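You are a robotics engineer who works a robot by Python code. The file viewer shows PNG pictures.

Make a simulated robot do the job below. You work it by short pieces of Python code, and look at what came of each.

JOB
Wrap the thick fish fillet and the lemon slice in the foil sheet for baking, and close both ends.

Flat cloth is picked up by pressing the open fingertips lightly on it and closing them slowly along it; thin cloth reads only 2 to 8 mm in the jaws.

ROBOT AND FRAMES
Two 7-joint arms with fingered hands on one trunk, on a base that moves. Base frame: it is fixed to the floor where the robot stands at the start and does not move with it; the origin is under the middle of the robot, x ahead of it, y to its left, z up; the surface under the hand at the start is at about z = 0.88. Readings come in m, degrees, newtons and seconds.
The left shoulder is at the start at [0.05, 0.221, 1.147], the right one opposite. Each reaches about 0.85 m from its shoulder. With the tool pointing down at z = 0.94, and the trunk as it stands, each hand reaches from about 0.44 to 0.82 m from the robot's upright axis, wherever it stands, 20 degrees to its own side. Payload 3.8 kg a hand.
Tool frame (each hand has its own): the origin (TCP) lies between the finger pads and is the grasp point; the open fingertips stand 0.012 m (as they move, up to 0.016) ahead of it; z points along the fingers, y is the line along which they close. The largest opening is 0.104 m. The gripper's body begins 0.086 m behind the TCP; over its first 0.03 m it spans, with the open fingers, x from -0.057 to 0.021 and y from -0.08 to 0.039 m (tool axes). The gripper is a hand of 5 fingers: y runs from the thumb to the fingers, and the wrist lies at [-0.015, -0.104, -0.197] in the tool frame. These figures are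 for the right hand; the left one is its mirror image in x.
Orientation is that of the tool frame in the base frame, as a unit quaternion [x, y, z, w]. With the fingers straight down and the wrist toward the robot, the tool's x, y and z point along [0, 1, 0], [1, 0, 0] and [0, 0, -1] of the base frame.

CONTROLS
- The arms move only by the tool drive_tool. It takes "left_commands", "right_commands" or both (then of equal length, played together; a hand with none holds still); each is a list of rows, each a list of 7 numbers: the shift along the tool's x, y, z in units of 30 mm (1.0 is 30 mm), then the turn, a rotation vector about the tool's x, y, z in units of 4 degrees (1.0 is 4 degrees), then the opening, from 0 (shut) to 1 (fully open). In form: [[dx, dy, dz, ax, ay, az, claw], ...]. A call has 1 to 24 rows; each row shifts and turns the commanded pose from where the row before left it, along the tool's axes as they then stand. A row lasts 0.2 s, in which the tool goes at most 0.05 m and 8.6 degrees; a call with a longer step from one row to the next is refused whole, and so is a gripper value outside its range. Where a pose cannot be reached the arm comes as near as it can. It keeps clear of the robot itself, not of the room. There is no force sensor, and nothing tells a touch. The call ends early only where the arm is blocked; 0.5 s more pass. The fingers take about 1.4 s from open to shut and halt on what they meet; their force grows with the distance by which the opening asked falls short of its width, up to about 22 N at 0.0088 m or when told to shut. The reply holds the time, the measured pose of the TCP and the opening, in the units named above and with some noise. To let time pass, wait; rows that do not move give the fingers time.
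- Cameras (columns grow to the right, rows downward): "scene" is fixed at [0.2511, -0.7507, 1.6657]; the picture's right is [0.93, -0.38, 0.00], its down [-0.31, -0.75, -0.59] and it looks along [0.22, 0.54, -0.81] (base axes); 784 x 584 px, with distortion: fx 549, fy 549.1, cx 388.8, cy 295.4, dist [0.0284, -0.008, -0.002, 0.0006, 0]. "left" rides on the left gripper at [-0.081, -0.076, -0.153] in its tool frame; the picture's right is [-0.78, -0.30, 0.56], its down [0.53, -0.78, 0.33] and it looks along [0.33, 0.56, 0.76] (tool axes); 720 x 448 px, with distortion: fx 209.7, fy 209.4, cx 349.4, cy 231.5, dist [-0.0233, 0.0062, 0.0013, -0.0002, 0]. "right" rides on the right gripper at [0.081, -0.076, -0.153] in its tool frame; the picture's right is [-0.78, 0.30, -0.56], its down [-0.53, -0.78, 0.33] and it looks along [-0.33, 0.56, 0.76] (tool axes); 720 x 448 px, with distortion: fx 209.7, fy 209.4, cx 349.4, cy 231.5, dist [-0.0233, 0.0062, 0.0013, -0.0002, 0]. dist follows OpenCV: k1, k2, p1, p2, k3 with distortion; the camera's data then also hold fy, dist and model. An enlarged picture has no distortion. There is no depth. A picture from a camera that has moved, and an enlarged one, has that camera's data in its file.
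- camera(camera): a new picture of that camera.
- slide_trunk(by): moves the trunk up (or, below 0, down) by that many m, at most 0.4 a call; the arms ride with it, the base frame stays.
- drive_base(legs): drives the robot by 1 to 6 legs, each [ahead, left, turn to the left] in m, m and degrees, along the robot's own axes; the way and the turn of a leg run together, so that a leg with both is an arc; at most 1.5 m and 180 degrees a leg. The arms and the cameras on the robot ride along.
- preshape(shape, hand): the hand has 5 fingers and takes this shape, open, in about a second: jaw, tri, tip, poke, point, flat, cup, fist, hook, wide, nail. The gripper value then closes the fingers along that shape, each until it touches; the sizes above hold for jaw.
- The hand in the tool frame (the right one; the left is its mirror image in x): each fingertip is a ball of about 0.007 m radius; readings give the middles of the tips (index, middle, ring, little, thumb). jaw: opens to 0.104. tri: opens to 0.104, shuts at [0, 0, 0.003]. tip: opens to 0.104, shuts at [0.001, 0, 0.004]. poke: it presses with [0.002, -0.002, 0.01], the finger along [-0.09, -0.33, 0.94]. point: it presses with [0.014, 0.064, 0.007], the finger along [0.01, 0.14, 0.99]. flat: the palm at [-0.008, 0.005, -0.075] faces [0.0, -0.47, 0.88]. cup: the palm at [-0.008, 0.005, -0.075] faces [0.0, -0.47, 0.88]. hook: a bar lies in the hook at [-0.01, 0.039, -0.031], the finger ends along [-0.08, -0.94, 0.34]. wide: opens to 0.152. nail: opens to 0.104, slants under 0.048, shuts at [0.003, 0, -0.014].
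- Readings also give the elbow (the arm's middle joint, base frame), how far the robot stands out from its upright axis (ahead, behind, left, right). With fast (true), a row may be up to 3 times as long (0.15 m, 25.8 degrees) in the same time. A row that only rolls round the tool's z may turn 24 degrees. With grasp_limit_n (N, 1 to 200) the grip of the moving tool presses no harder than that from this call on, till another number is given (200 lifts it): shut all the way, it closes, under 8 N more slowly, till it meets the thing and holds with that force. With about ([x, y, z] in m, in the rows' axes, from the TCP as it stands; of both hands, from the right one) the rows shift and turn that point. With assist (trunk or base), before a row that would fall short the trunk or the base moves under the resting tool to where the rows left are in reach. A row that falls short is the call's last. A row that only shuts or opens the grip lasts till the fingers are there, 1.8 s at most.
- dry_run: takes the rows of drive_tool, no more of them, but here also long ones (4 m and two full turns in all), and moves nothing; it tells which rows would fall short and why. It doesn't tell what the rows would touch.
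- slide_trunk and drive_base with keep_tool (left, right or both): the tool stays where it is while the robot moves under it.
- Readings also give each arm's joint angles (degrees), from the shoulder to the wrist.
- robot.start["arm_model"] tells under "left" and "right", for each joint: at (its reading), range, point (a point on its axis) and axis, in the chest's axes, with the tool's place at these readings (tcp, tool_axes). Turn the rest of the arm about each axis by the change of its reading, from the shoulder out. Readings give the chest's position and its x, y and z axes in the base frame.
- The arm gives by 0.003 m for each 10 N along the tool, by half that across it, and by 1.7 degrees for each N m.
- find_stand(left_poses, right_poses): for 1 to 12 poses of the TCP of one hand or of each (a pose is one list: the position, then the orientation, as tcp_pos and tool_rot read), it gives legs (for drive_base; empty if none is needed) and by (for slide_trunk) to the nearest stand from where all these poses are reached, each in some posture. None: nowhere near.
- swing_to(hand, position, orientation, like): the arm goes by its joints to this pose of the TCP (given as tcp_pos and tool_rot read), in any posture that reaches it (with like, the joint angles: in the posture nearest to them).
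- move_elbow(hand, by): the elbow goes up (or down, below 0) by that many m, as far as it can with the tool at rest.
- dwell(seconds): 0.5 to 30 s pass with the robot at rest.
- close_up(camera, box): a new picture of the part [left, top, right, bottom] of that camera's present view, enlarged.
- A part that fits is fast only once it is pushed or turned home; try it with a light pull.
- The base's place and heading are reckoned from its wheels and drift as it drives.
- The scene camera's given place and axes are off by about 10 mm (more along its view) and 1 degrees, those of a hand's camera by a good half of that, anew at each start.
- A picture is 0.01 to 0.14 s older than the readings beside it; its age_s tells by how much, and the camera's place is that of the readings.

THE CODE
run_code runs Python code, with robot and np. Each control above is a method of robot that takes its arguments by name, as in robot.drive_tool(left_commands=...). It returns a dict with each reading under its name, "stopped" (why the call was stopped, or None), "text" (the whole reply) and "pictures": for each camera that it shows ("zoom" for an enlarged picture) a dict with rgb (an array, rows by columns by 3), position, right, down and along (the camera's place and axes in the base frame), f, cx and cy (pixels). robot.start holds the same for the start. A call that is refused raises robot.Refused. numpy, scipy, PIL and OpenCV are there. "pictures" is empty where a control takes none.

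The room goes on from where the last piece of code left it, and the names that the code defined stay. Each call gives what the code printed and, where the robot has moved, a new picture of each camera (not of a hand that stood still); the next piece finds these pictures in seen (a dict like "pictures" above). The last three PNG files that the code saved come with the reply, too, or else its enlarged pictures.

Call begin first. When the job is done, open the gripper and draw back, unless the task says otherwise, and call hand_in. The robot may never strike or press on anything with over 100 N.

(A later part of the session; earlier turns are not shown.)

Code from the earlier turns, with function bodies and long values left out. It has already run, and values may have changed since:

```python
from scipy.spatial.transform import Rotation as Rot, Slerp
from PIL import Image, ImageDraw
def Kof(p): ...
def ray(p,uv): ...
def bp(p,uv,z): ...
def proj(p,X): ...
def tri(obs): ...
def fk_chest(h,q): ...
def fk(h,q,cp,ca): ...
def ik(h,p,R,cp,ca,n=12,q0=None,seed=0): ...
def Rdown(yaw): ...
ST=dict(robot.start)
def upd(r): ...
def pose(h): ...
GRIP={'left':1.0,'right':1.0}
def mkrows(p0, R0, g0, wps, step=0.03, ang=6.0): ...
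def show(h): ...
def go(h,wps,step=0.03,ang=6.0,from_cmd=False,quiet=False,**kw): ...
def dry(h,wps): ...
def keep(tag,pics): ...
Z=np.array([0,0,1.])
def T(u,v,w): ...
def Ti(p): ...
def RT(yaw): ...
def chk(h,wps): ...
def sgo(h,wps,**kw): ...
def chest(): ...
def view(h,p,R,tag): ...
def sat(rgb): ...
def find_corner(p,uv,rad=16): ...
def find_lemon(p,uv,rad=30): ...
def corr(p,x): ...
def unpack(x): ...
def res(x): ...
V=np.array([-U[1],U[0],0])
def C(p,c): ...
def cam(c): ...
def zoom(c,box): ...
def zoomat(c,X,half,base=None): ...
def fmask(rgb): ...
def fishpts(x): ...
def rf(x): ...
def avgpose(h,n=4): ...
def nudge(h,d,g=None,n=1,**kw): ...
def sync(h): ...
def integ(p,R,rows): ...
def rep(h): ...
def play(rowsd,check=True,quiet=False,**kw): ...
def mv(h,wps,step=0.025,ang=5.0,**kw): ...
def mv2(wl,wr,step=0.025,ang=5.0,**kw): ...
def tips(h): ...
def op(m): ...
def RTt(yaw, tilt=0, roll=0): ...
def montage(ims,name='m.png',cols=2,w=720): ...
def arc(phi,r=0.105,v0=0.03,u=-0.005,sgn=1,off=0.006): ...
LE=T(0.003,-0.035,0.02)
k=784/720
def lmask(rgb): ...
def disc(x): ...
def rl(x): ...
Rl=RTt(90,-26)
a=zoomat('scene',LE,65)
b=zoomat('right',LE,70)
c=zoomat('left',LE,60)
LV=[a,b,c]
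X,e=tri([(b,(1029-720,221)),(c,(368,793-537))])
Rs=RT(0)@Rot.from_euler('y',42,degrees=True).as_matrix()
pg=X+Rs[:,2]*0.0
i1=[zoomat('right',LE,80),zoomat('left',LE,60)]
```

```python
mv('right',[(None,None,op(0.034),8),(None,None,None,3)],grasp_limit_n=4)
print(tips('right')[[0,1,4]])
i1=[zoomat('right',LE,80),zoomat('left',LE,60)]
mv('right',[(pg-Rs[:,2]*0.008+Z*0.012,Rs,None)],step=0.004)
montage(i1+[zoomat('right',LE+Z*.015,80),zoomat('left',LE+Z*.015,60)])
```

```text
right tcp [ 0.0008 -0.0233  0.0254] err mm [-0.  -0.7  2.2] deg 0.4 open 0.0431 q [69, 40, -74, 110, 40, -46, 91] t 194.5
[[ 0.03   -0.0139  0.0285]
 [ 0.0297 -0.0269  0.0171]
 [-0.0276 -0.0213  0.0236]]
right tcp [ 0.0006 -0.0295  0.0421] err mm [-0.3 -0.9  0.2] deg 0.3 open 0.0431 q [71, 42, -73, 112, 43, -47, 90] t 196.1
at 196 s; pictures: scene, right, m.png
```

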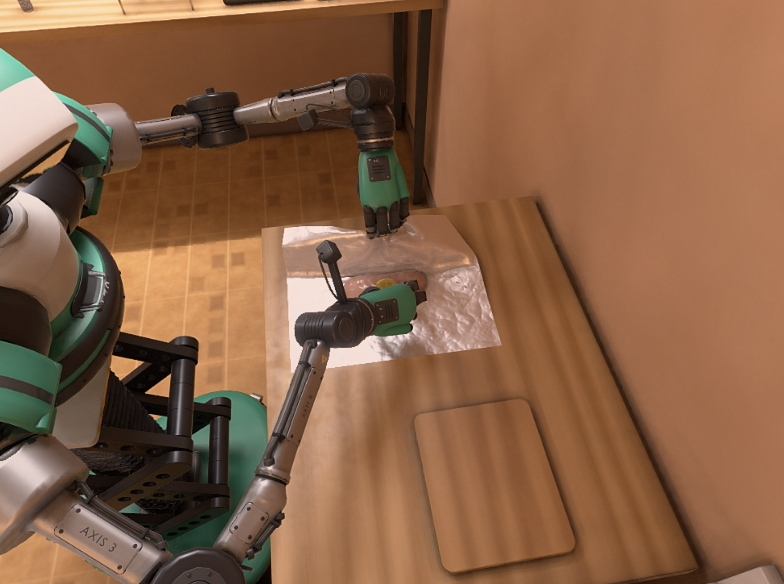

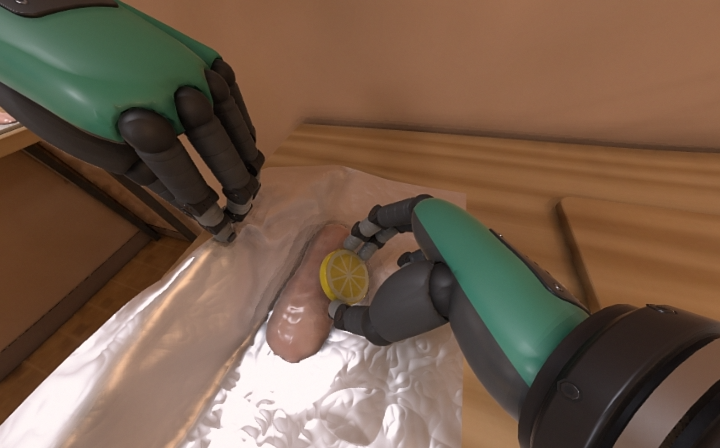

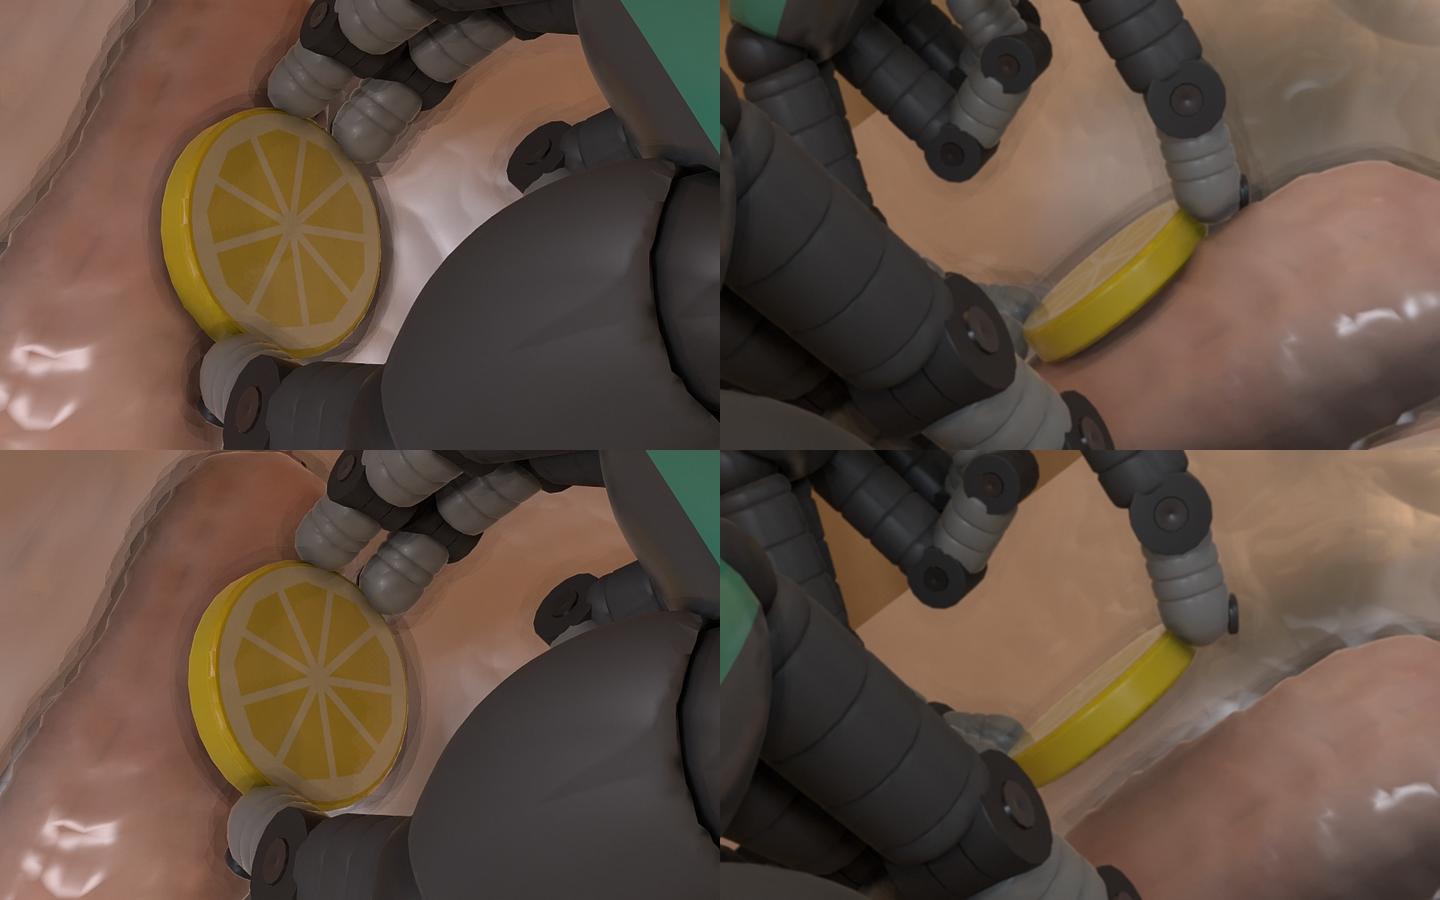

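```python
mv('left',[(None,None,op(0.022),5),(None,None,None,2)])
i1=[cam('left'),cam('right')]
mv('left',[(T(-0.005,0.075,0.14),None,None)],step=0.008)
mv('left',[(T(-0.005,0.17,0.17),None,None)])
montage(i1)
ZS=zoom('scene',[260,170,520,386])
```

```text
left tcp [-0.0052  0.0712  0.0941] err mm [-0.2  1.2  2.1] deg 0.4 open 0.0205 q [69, 39, -42, 88, 95, -92, -49] t 198.9
left tcp [-0.0065  0.0764  0.1421] err mm [-1.5  1.4  2.1] deg 0.4 open 0.0205 q [74, 38, -41, 87, 97, -97, -47] t 201.0
left tcp [-0.0061  0.1716  0.1708] err mm [-1.1  1.6  0.8] deg 0.5 open 0.0205 q [76, 45, -36, 80, 101, -105, -55] t 202.4
at 202 s; pictures: scene, left, m.png
```

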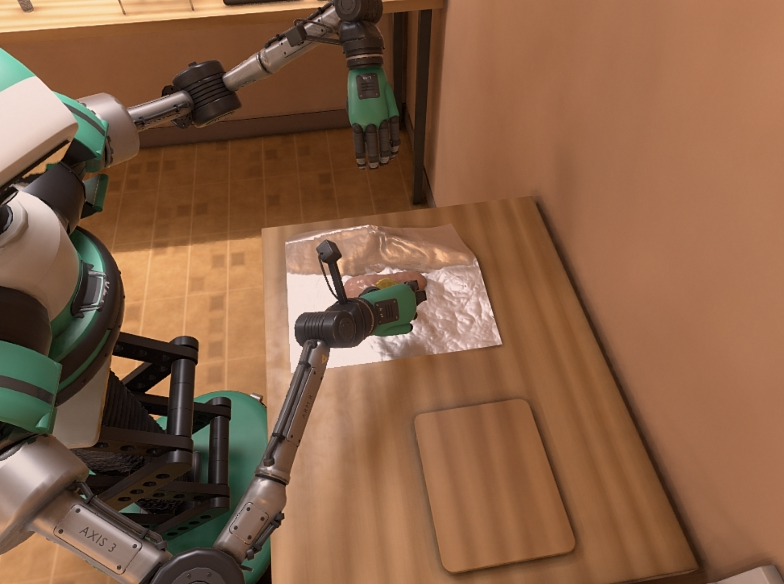

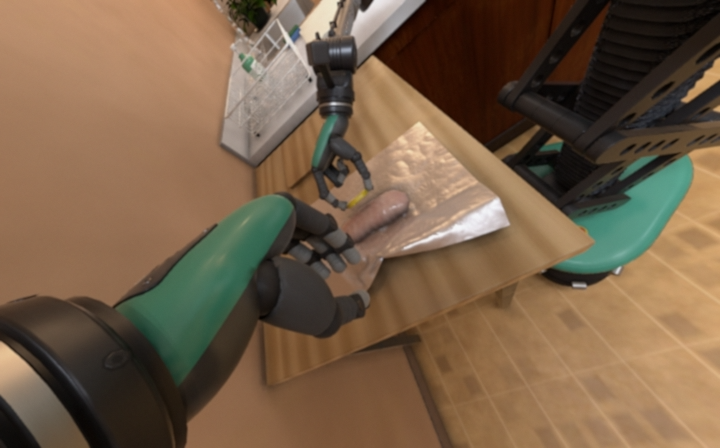

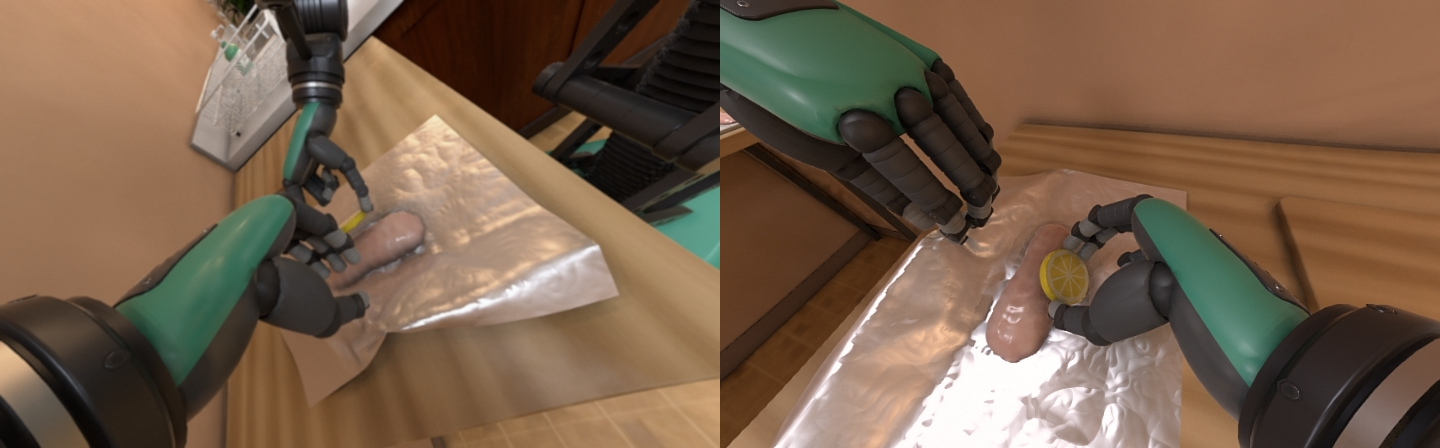

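```python
mv('right',[(T(0.0,-0.02,0.06),None,None),(T(0.0,0.004,0.062),RT(0)@Rot.from_euler('y',2,degrees=True).as_matrix(),None)],step=0.006,ang=3)
FC=T(0,0.005,0.02)
a=zoomat('scene',FC,70);b=zoomat('right',FC,130);c=zoomat('left',FC,70)
montage([a,b,c])
```

```text
right tcp [-0.0007  0.0038  0.0625] err mm [-0.7 -0.2  0.5] deg 0.4 open 0.0353 q [91, 15, -84, 96, 48, -87, 80] t 206.3
at 206 s; pictures: scene, right, m.png
```

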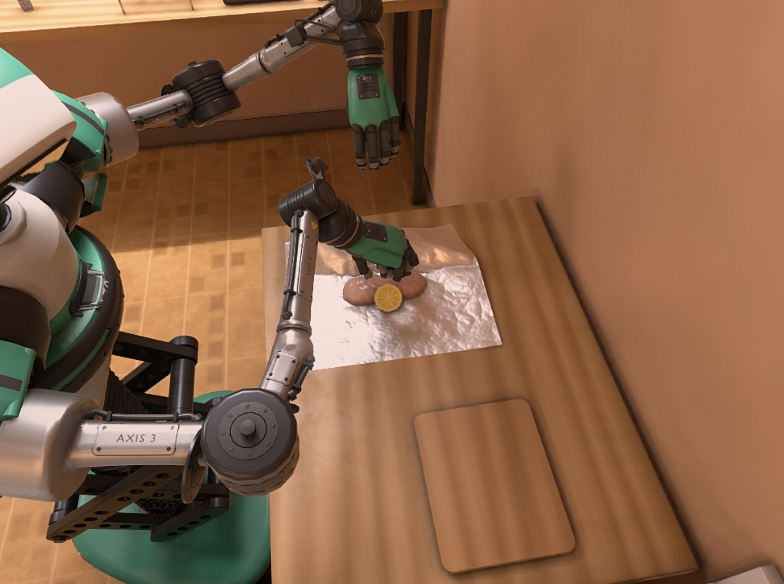

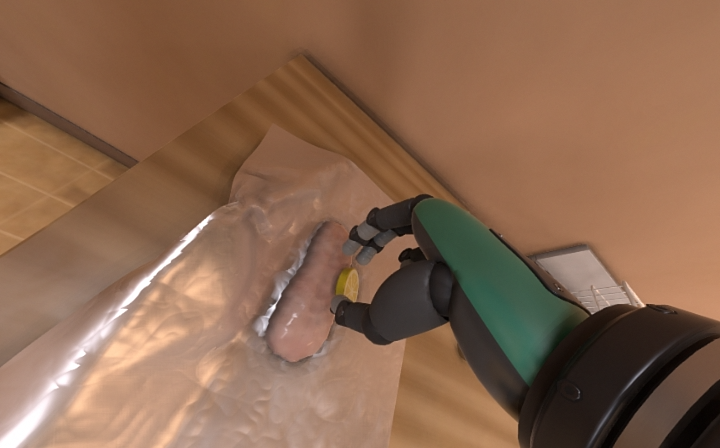

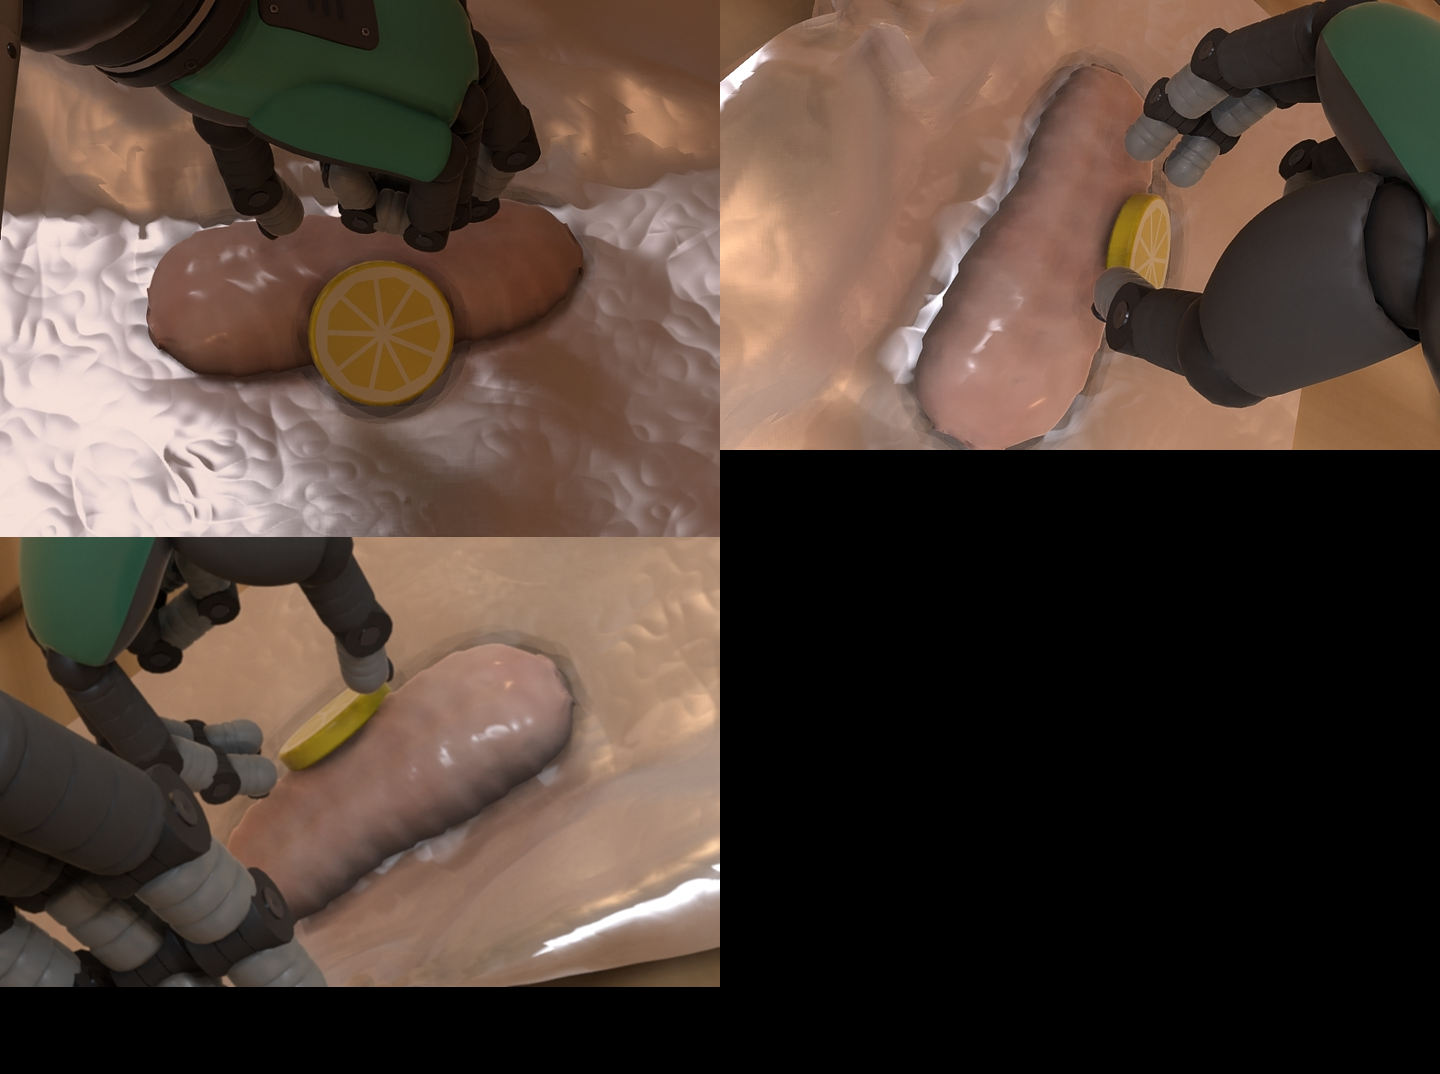

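```python
X,e=tri([(a,(382*k,335*k)),(b,(1151-720,247))]);print(Ti(X),e)
Rs=RT(0)@Rot.from_euler('y',40,degrees=True).as_matrix()
pg=X.copy()
mv('right',[(T(0,-0.03,0.075),RT(0)@Rot.from_euler('y',25,degrees=True).as_matrix(),op(0.06)),(pg-Rs[:,2]*0.04,Rs,op(0.06))],step=0.012,ang=4)
b=zoomat('right',LE,70);c=zoomat('left',LE,50)
mv('right',[(pg-Rs[:,2]*0.012,Rs,None)],step=0.007)
b2=zoomat('right',LE,70);c2=zoomat('left',LE,50)
montage([b,c,b2,c2])
```

```text
[ 0.0034 -0.0243  0.023 ] [0.0014005103381715114, 0.0014005103381716719]
right tcp [ 0.0034 -0.0506  0.0551] err mm [-0.  -0.6  1.5] deg 0.2 open 0.0576 q [73, 45, -73, 113, 48, -48, 87] t 208.8
right tcp [ 0.0031 -0.0335  0.0336] err mm [-0.4 -1.5  1.5] deg 0.2 open 0.0576 q [71, 41, -74, 110, 43, -48, 89] t 210.0
at 210 s; pictures: scene, right, m.png
```

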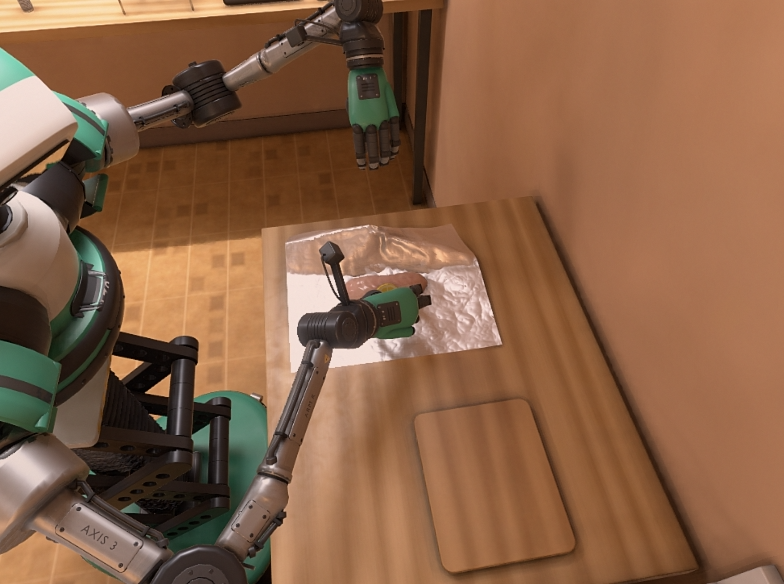

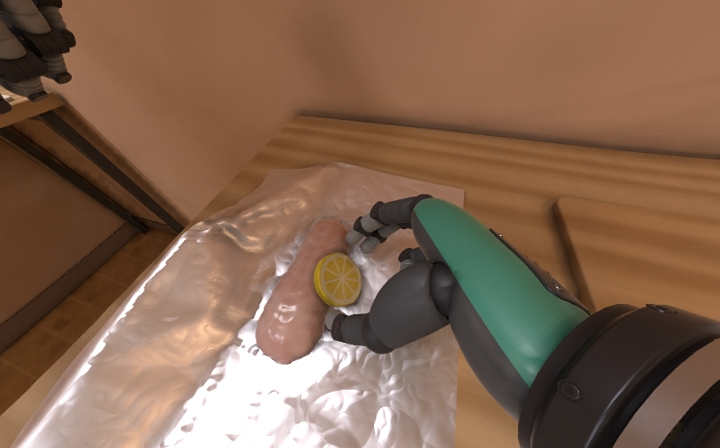

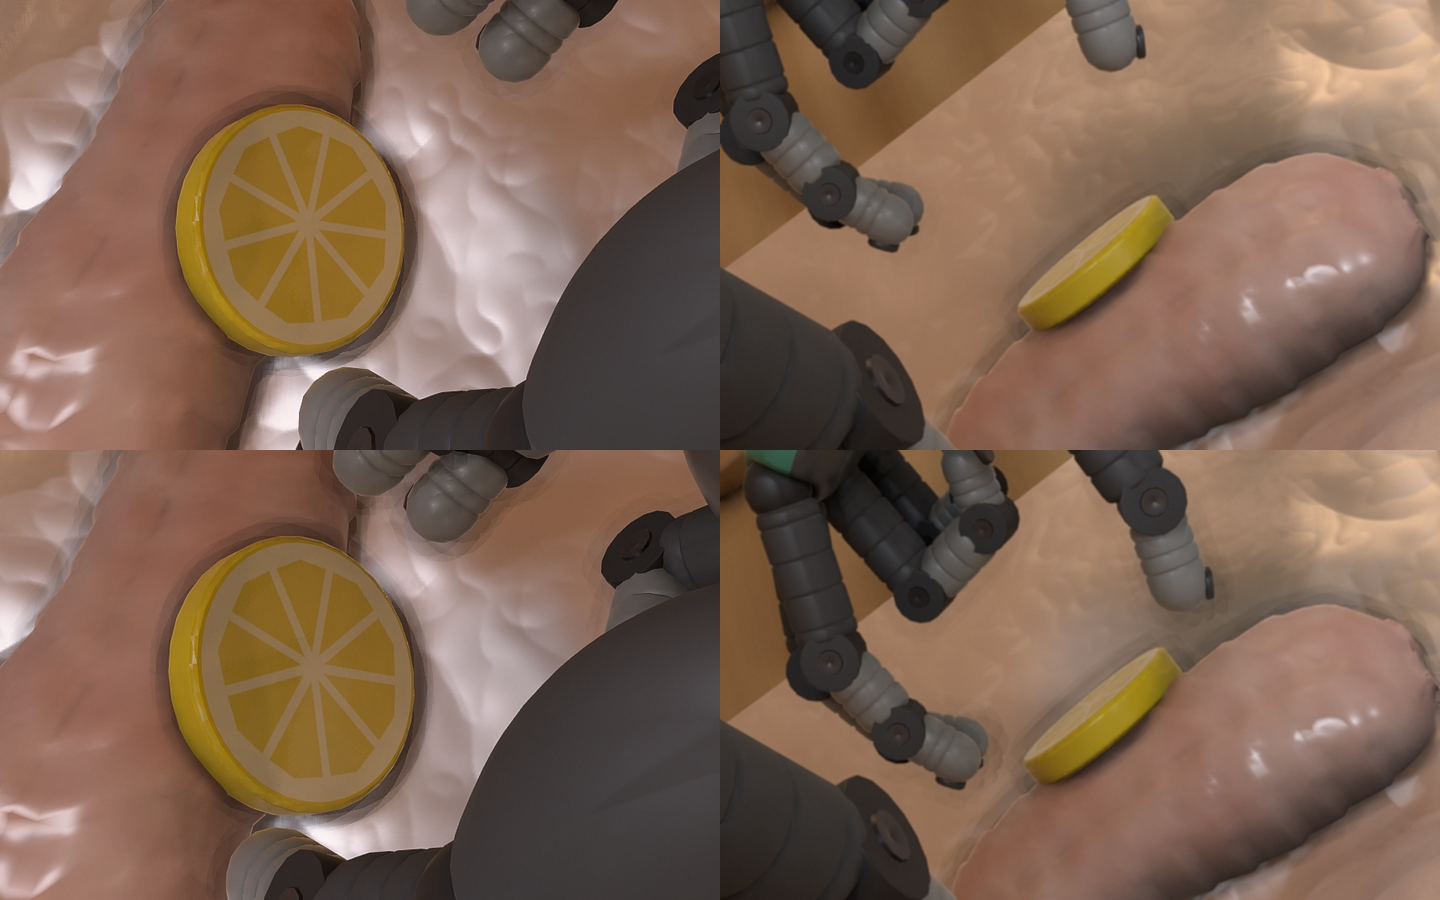

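```python
def Ry(a,yaw=0): return RT(yaw)@Rot.from_euler('y',a,degrees=True).as_matrix()
pg=T(0.002,-0.0225,0.0205)
mv('right',[(pg,Ry(38),None)],step=0.004)
mv('right',[(None,None,op(0.047),3),(None,None,op(0.036),3),(None,None,None,2)],grasp_limit_n=2.5)
print(tips('right')[[0,1,4]])
b=zoomat('right',LE,70);c=zoomat('left',LE,50)
if ST['right_opening']>0.042:
    mv('right',[(T(0.002,-0.023,0.034),Ry(36),None),(T(0.002,-0.012,0.044),Ry(22),None),(T(0.002,0.005,0.046),Ry(4),None),(T(0.002,0.008,0.042),Ry(0),None)],step=0.008,ang=6,check=False)
b2=zoomat('right',T(0,0,0.03),90);c2=zoomat('left',T(0,0,0.03),50)
montage([b,c,b2,c2])
```

```text
right tcp [ 0.0012 -0.0224  0.0221] err mm [-0.8  0.1  1.6] deg 0.4 open 0.0576 q [71, 39, -75, 110, 41, -50, 90] t 211.2
right tcp [ 0.0013 -0.0225  0.0218] err mm [-0.7 -0.   1.3] deg 0.2 open 0.0441 q [71, 39, -75, 110, 41, -50, 90] t 213.4
[[ 0.032  -0.013   0.0236]
 [ 0.0313 -0.0282  0.0132]
 [-0.0278 -0.0207  0.019 ]]
right tcp [0.0018 0.0079 0.0434] err mm [-0.2 -0.1  1.4] deg 0.2 open 0.0443 q [90, 13, -85, 94, 46, -87, 80] t 216.0
at 216 s; pictures: scene, right, m.png
```

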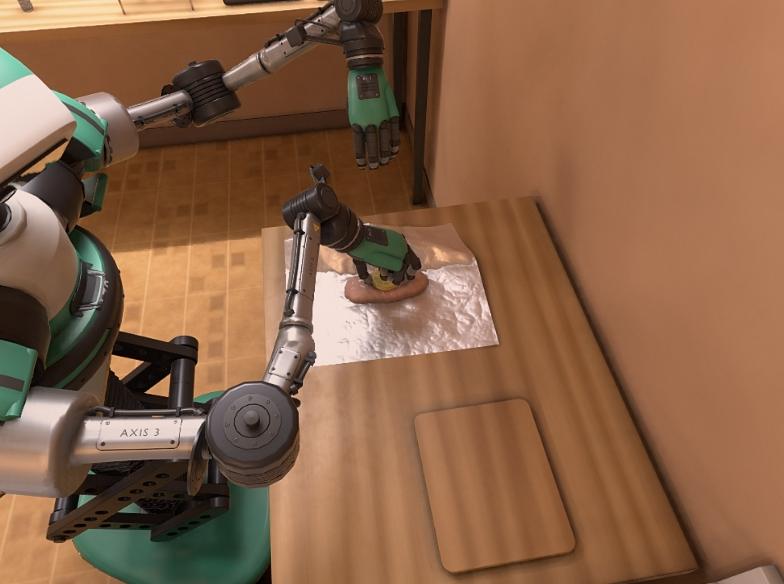

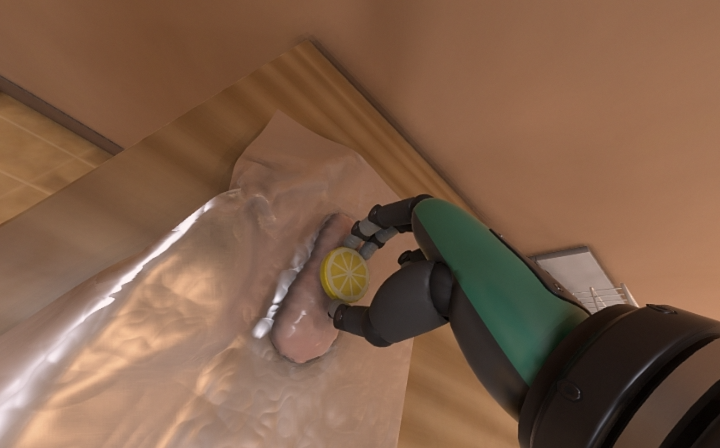

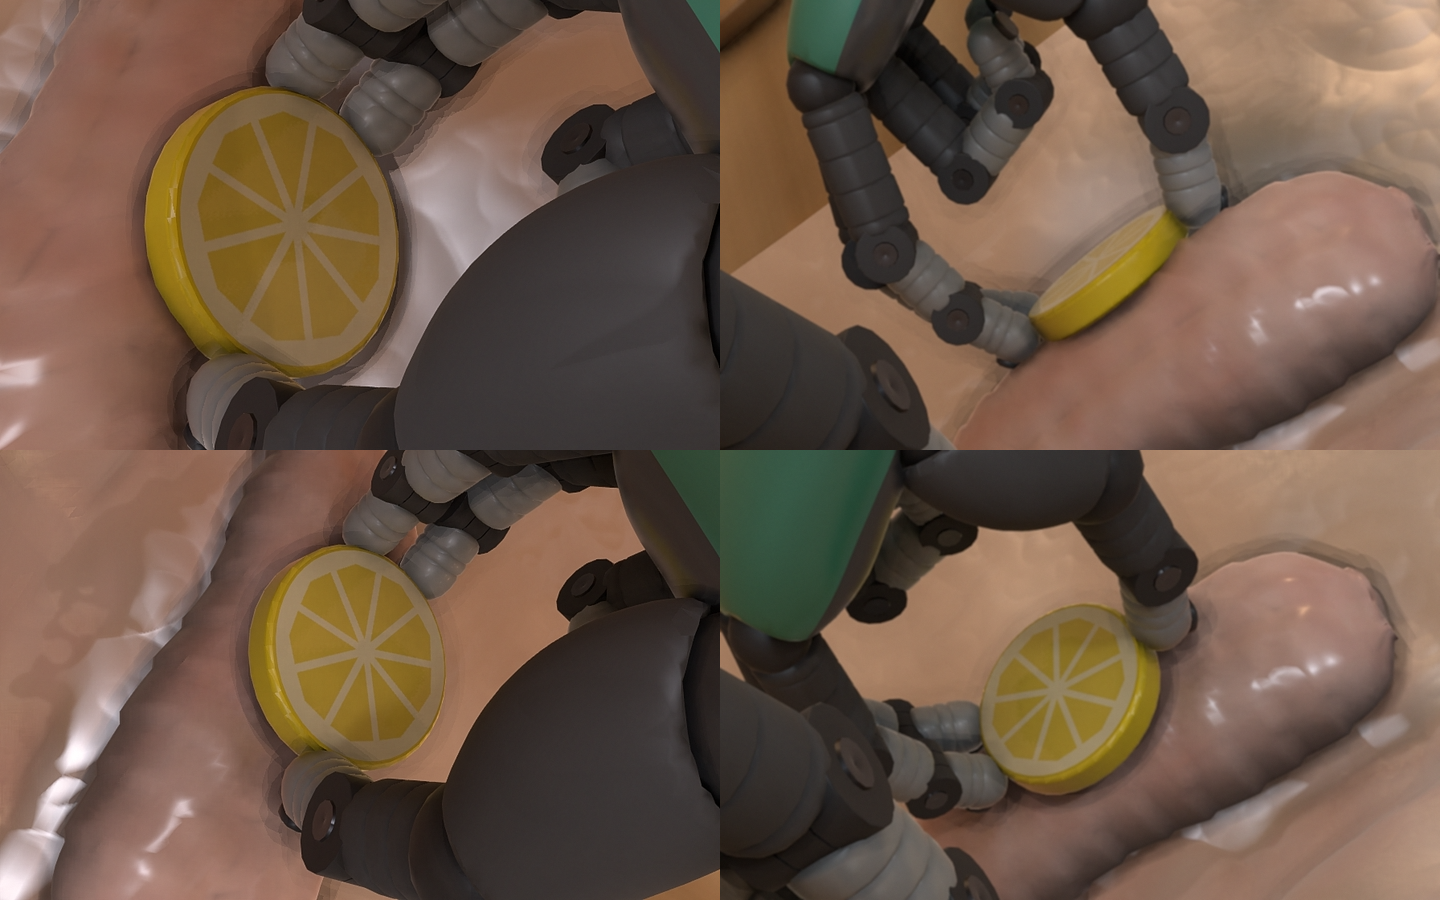

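```python
a=zoomat('scene',FC,70)
print('lemon',Ti(tri([(b2,(364,650-450)),(c2,(1056-720,692-450))])[0]))
print('left edge',Ti(bp(b2,[(170,190),(120,270),(215,110)],0.893)), Ti(bp(c2,[(500,345),(400,395)],0.888)))
```

```text
lemon [0.0062 0.002  0.0321]
left edge [[-0.0091  0.0405  0.013 ]
 [-0.0294  0.0425  0.013 ]
 [ 0.0136  0.0392  0.013 ]] [[-0.0135  0.0391  0.008 ]
 [ 0.0158  0.0352  0.008 ]]
at 216 s; pictures: 444_zoom.png
```

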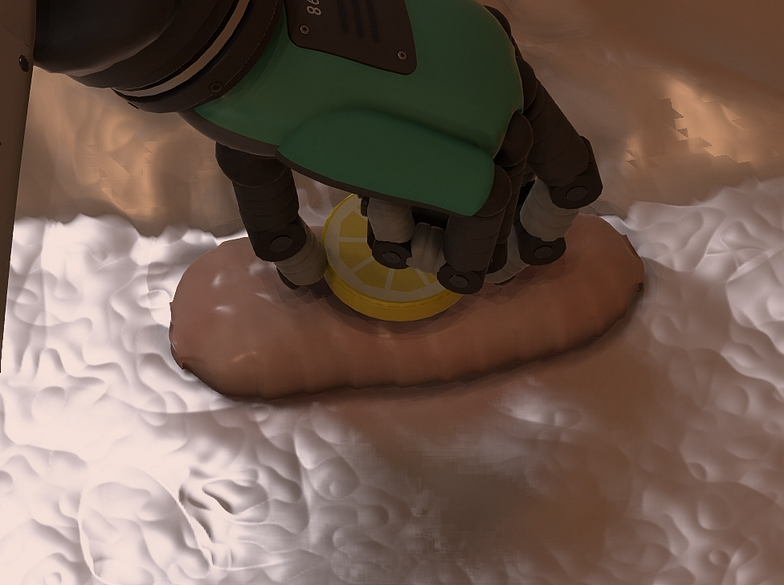

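```python
print(Ti(bp(a,[(400,386),(170,330),(645,270)],0.893)))
mv('right',[(T(0.002,0.010,0.0385),Ry(3),None,2)])
mv('right',[(None,None,op(0.048),2),(None,None,op(0.064),4),(None,None,None,2)])
mv('right',[(T(0.002,0.010,0.09),None,None)],step=0.01,grasp_limit_n=200)
mv('right',[(T(-0.02,-0.2,0.13),RT(75),None)])
a=zoom('scene',[260,170,520,386]);c=zoomat('left',T(0,0.03,0.03),110);b=zoom('right',[170,0,470,240])
montage([a,c,b])
```

```text
[[-0.003  -0.025   0.013 ]
 [-0.0711  0.0084  0.013 ]
 [ 0.0815  0.0072  0.013 ]]
right tcp [0.0021 0.0105 0.0397] err mm [0.1 0.5 1.2] deg 0.5 open 0.0443 q [89, 14, -84, 95, 45, -85, 81] t 216.8
right tcp [0.0021 0.0107 0.0396] err mm [0.1 0.7 1.1] deg 0.5 open 0.0641 q [89, 14, -84, 95, 45, -85, 81] t 219.5
right tcp [0.0016 0.0088 0.0913] err mm [-0.4 -1.2  1.3] deg 0.5 open 0.0641 q [92, 14, -80, 95, 49, -89, 78] t 221.1
right tcp [-0.0185 -0.2011  0.132 ] err mm [ 1.5 -1.1  2. ] deg 0.6 open 0.0641 q [87, 52, -65, 99, 104, -75, -31] t 224.8
at 225 s; pictures: scene, right, m.png
```

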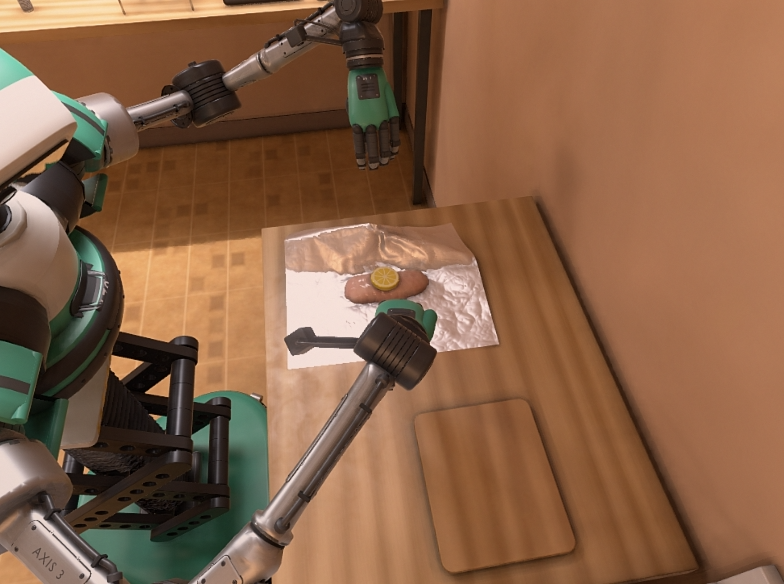

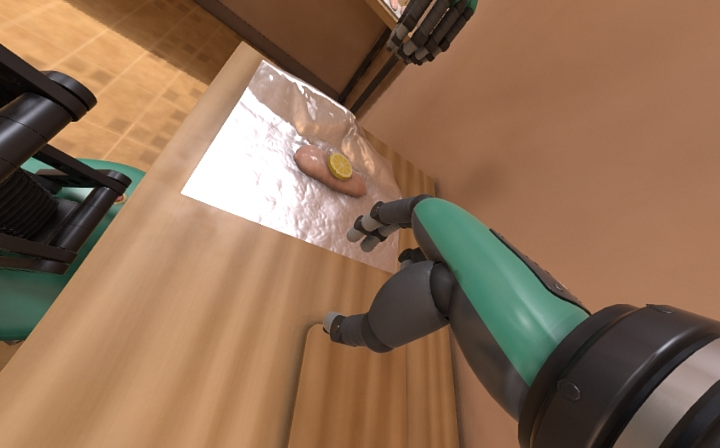

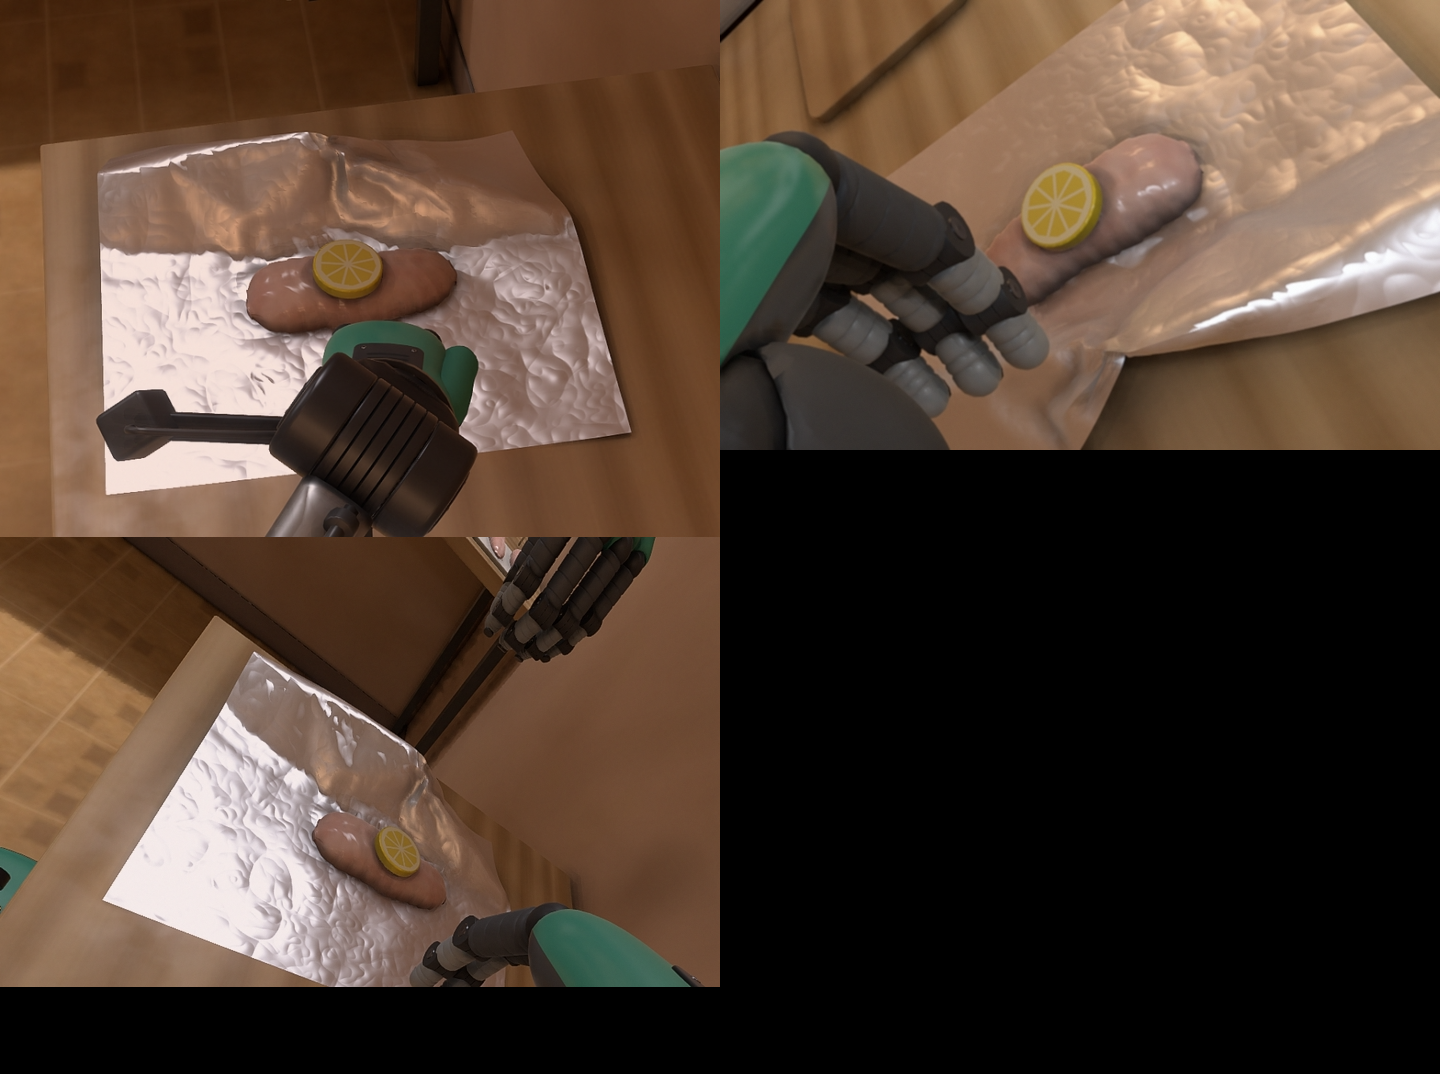

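```python
mv('left',[(T(0.12,0.27,0.10),RTt(-90,-10),None)])
c=zoomat('left',T(0,0.12,0.02),230);a=zoom('scene',[260,170,520,386])
Image.fromarray(c['rgb']).save('c.png');Image.fromarray(a['rgb']).save('a.png')
```

```text
left hand would fall short: row 6, 7 (row 6: the arm is stretched; short by 0.021 m and 1.0 degrees; no clear posture reaches the last pose from here; it does with the base 0.1 m ahead and 0.0 to the left; it does with the tool turned by [16.0, -25.0, 4.0] degrees about the base axes; with assist the robot looks for a place from which the rows are in reach)
left fingertips at the last pose, as now bent (base frame): [[0.647, 0.008, 0.981], [0.664, 0.004, 0.981], [0.679, 0.0, 0.985], [0.695, -0.004, 0.997], [0.662, 0.042, 0.976]]
Traceback (most recent call last):
  File "code57", line 2, in <module>
    mv('left',[(T(0.12,0.27,0.10),RTt(-90,-10),None)])
    ~~^^^^^^^^^^^^^^^^^^^^^^^^^^^^^^^^^^^^^^^^^^^^^^^^
  File "code25", line 33, in mv
    rows,_=mkrows(*CMD[h],GRIP[h],wps,step,ang);return play({h:rows},**kw)
                                                       ~~~~^^^^^^^^^^^^^^^
  File "code25", line 21, in play
    print(d['text'][:800]);raise RuntimeError('not reachable')
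                           ^^^^^^^^^^^^^^^^^^^^^^^^^^^^^^^^^^^
RuntimeError: not reachable
at 225 s; pictures: scene
```

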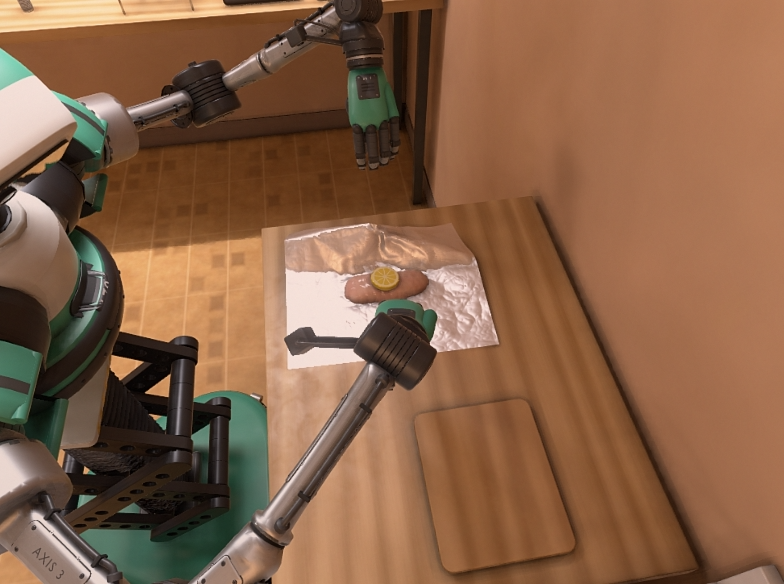

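```python
mv('left',[(T(-0.03,0.25,0.07),RTt(-70,-5),None)])
c=zoomat('left',T(0,0.12,0.02),190);a=zoom('scene',[260,170,520,386])
```

```text
left tcp [-0.0309  0.2511  0.0727] err mm [-0.9  1.1  2.7] deg 0.6 open 0.0205 q [48, 66, -26, 92, 107, -82, -55] t 226.3
at 226 s; pictures: scene, left, 463_zoom.png, 464_zoom.png
```

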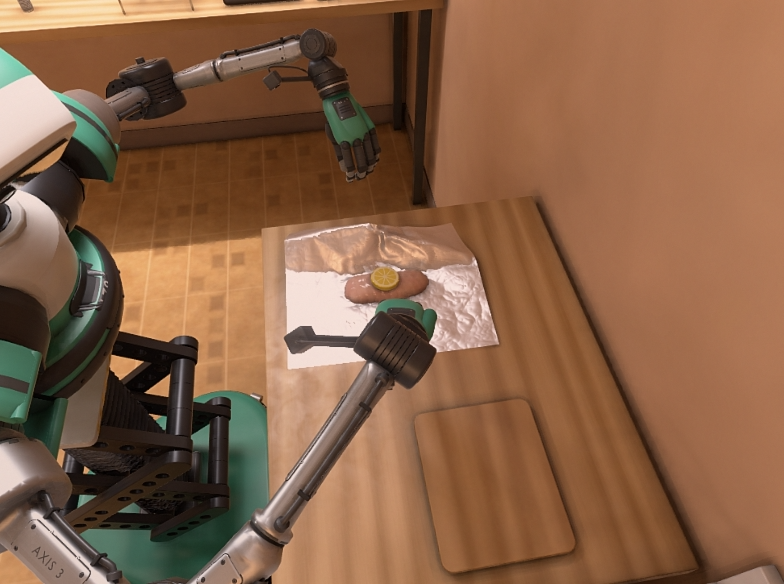

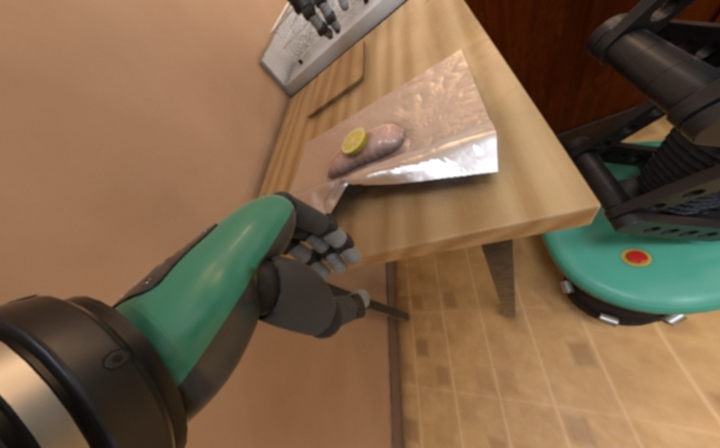

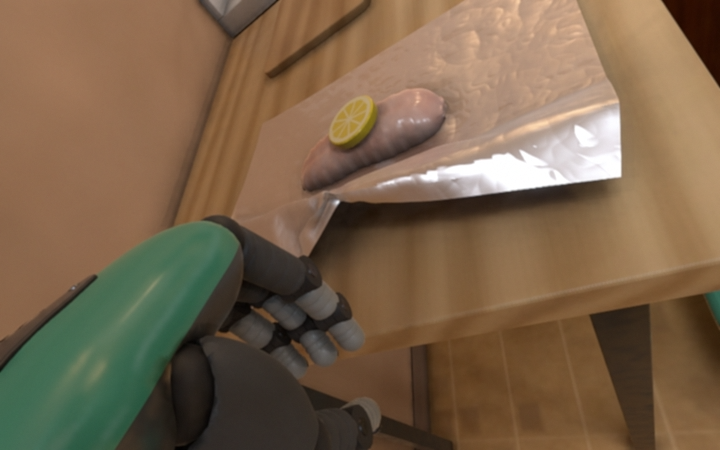

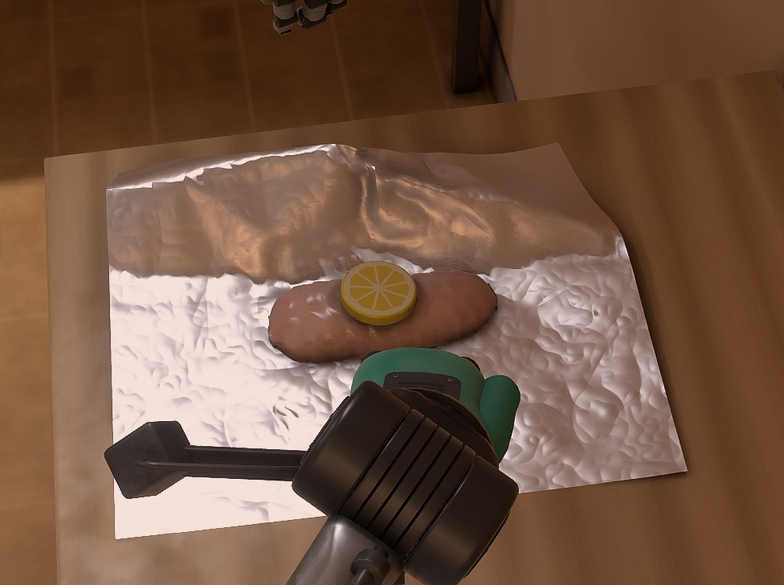

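```python
def curve(pa,A,pb,B,n=60):
    B=np.array(B,float);t=np.linspace(0,len(B)-1,n*len(B));Bs=np.stack([np.interp(t,range(len(B)),B[:,i]) for i in(0,1)],1)
    rb=ray(pb,Bs);out=[]
    for q in A:
        ra=ray(pa,[q])[0];nrm=np.cross(ra,rb);nrm/=np.linalg.norm(nrm,axis=1,keepdims=True)
        d=np.abs(nrm@(pb['position']-pa['position']));j=d.argmin();X,e=tri([(pa,q),(pb,Bs[j])]);out.append(np.r_[Ti(X),e[0]])
    return np.array(out)
def TR(*obs):
    X,e=tri(list(obs));return np.round(np.r_[Ti(X),max(e)],4)
print('NL',TR((c,(621,177)),(a,(120,174))),'kink',TR((c,(341,201)),(a,(338,144))),'crease',TR((c,(619,102)),(a,(107,188))))
print(curve(c,[(560,185),(500,193),(440,200),(390,203)],a,[(120,174),(170,166),(230,156),(290,147),(338,144)]))
print(curve(c,[(330,218),(320,238),(308,256)],a,[(338,144),(360,148),(430,153),(500,153),(558,142)]))
print('FL',TR((a,(558,142)),(b,(492,318))))
print('R corners',Ti(bp(a,[(116,538),(687,471)],0.882)), TR((a,(687,471)),(c,(263,123))))
print('lemon',TR((a,(379,287)),(c,(351,120))))
print('fish',Ti(bp(a,[(268,325),(497,297),(380,349)],0.893)))
```

```text
NL [-0.1588  0.1538  0.0211  0.0008] kink [-0.0074  0.1237  0.056   0.0001] crease [-0.1665  0.1238  0.0408  0.0011]
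[[-0.1332  0.1499  0.0264  0.    ]
 [-0.1038  0.1458  0.0324  0.0001]
 [-0.0709  0.1408  0.0396  0.0001]
 [-0.0406  0.1346  0.0473  0.0001]]
[[0.0081 0.1257 0.0474 0.0001]
 [0.0244 0.131  0.0376 0.0001]
 [0.0436 0.1351 0.0281 0.0001]]
FL [0.1586 0.1397 0.003  0.0085]
R corners [[-0.1786 -0.1235  0.002 ]
 [ 0.1712 -0.1342  0.002 ]] [ 0.1702 -0.1362  0.0058  0.0003]
lemon [0.0022 0.0121 0.0368 0.0006]
fish [[-0.0709  0.0117  0.013 ]
 [ 0.0812  0.0098  0.013 ]
 [-0.0018 -0.0194  0.013 ]]
at 226 s; pictures: none, as the robot has not moved
```

```python
r=upd(robot.preshape(shape='tri',hand='left'));GRIP['left']=1.0
mv('left',[(T(0.09,0.20,0.09),RTt(-90,0),op(0.05))])
Rr=RTt(90,35)
mv('right',[(T(-0.105,0.05,0.13),RTt(90,15),op(0.06)),(T(-0.105,0.145,0.10),Rr,None)])
mv('right',[(T(-0.105,0.145,0.038),None,None)],step=0.01)
print(tips('right')[[0,1,4]])
```

```text
left tcp [0.089  0.1994 0.0909] err mm [-1.  -0.6  0.9] deg 0.4 open 0.0535 q [84, 30, -42, 41, 89, -102, -81] t 228.9
right hand would fall short: row 15 (row 15: joint 2 at its end (1 is at the shoulder); short by 0.01 m and 2.0 degrees; no clear posture reaches the last pose from here; it does with the base 0.1 m ahead and 0.0 to the left; it does with the tool turned by [15.0, -3.0, 0.0] degrees about the base axes; with assist the robot looks for a place from which the rows are in reach)
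right fingertips at the last pose, as now bent (base frame): [[0.405, -0.015, 0.955], [0.423, -0.019, 0.955], [0.436, -0.026, 1.03], [0.448, -0.025, 1.036], [0.399, -0.079, 1.001]]
Traceback (most recent call last):
  File "code60", line 5, in <module>
    mv('right',[(T(-0.105,0.05,0.13),RTt(90,15),op(0.06)),(T(-0.105,0.145,0.10),Rr,None)])
    ~~^^^^^^^^^^^^^^^^^^^^^^^^^^^^^^^^^^^^^^^^^^^^^^^^^^^^^^^^^^^^^^^^^^^^^^^^^^^^^^^^^^^^
  File "code25", line 33, in mv
    rows,_=mkrows(*CMD[h],GRIP[h],wps,step,ang);return play({h:rows},**kw)
                                                       ~~~~^^^^^^^^^^^^^^^
  File "code25", line 21, in play
    print(d['text'][:800]);raise RuntimeError('not reachable')
                           ^^^^^^^^^^^^^^^^^^^^^^^^^^^^^^^^^^^
RuntimeError: not reachable
at 229 s; pictures: scene, left
```

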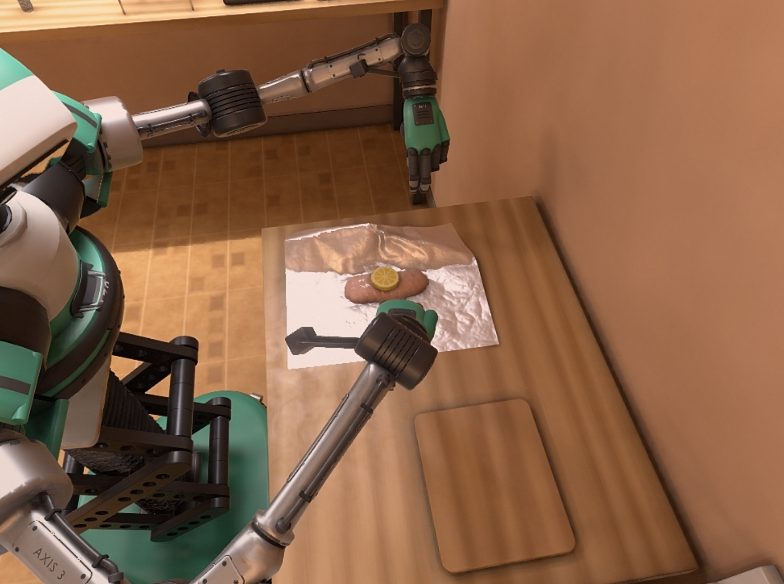

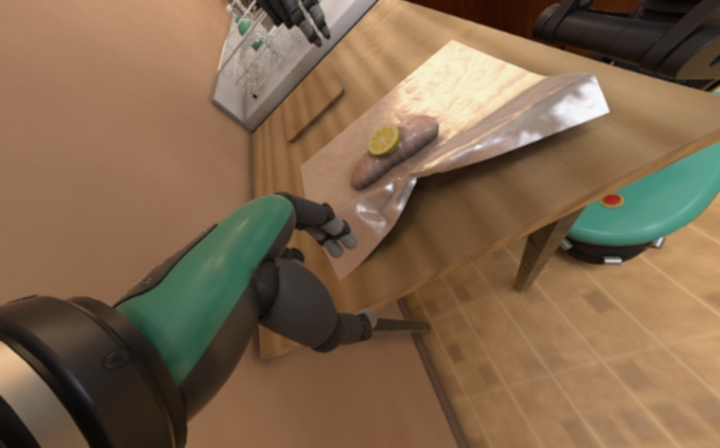

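```python
Rr=RTt(90,22)
mv('right',[(T(-0.105,0.05,0.13),RTt(90,12),op(0.05)),(T(-0.105,0.140,0.10),Rr,None)])
mv('right',[(T(-0.105,0.140,0.06),None,None)],step=0.01)
print(tips('right')[[0,1,4]])
c=zoomat('left',T(-0.1,0.13,0.04),110)
```

```text
right tcp [-0.1052  0.1398  0.1007] err mm [-0.2 -0.2  0.7] deg 0.6 open 0.0505 q [105, -13, -87, 62, 98, -80, -15] t 232.4
right tcp [-0.1053  0.1381  0.0609] err mm [-0.3 -1.9  0.9] deg 0.4 open 0.0505 q [102, -12, -90, 64, 97, -76, -15] t 233.7
[[-0.1147  0.1667  0.0449]
 [-0.0969  0.1667  0.0457]
 [-0.1054  0.1059  0.0709]]
at 234 s; pictures: scene, right, left, 476_zoom.png
```

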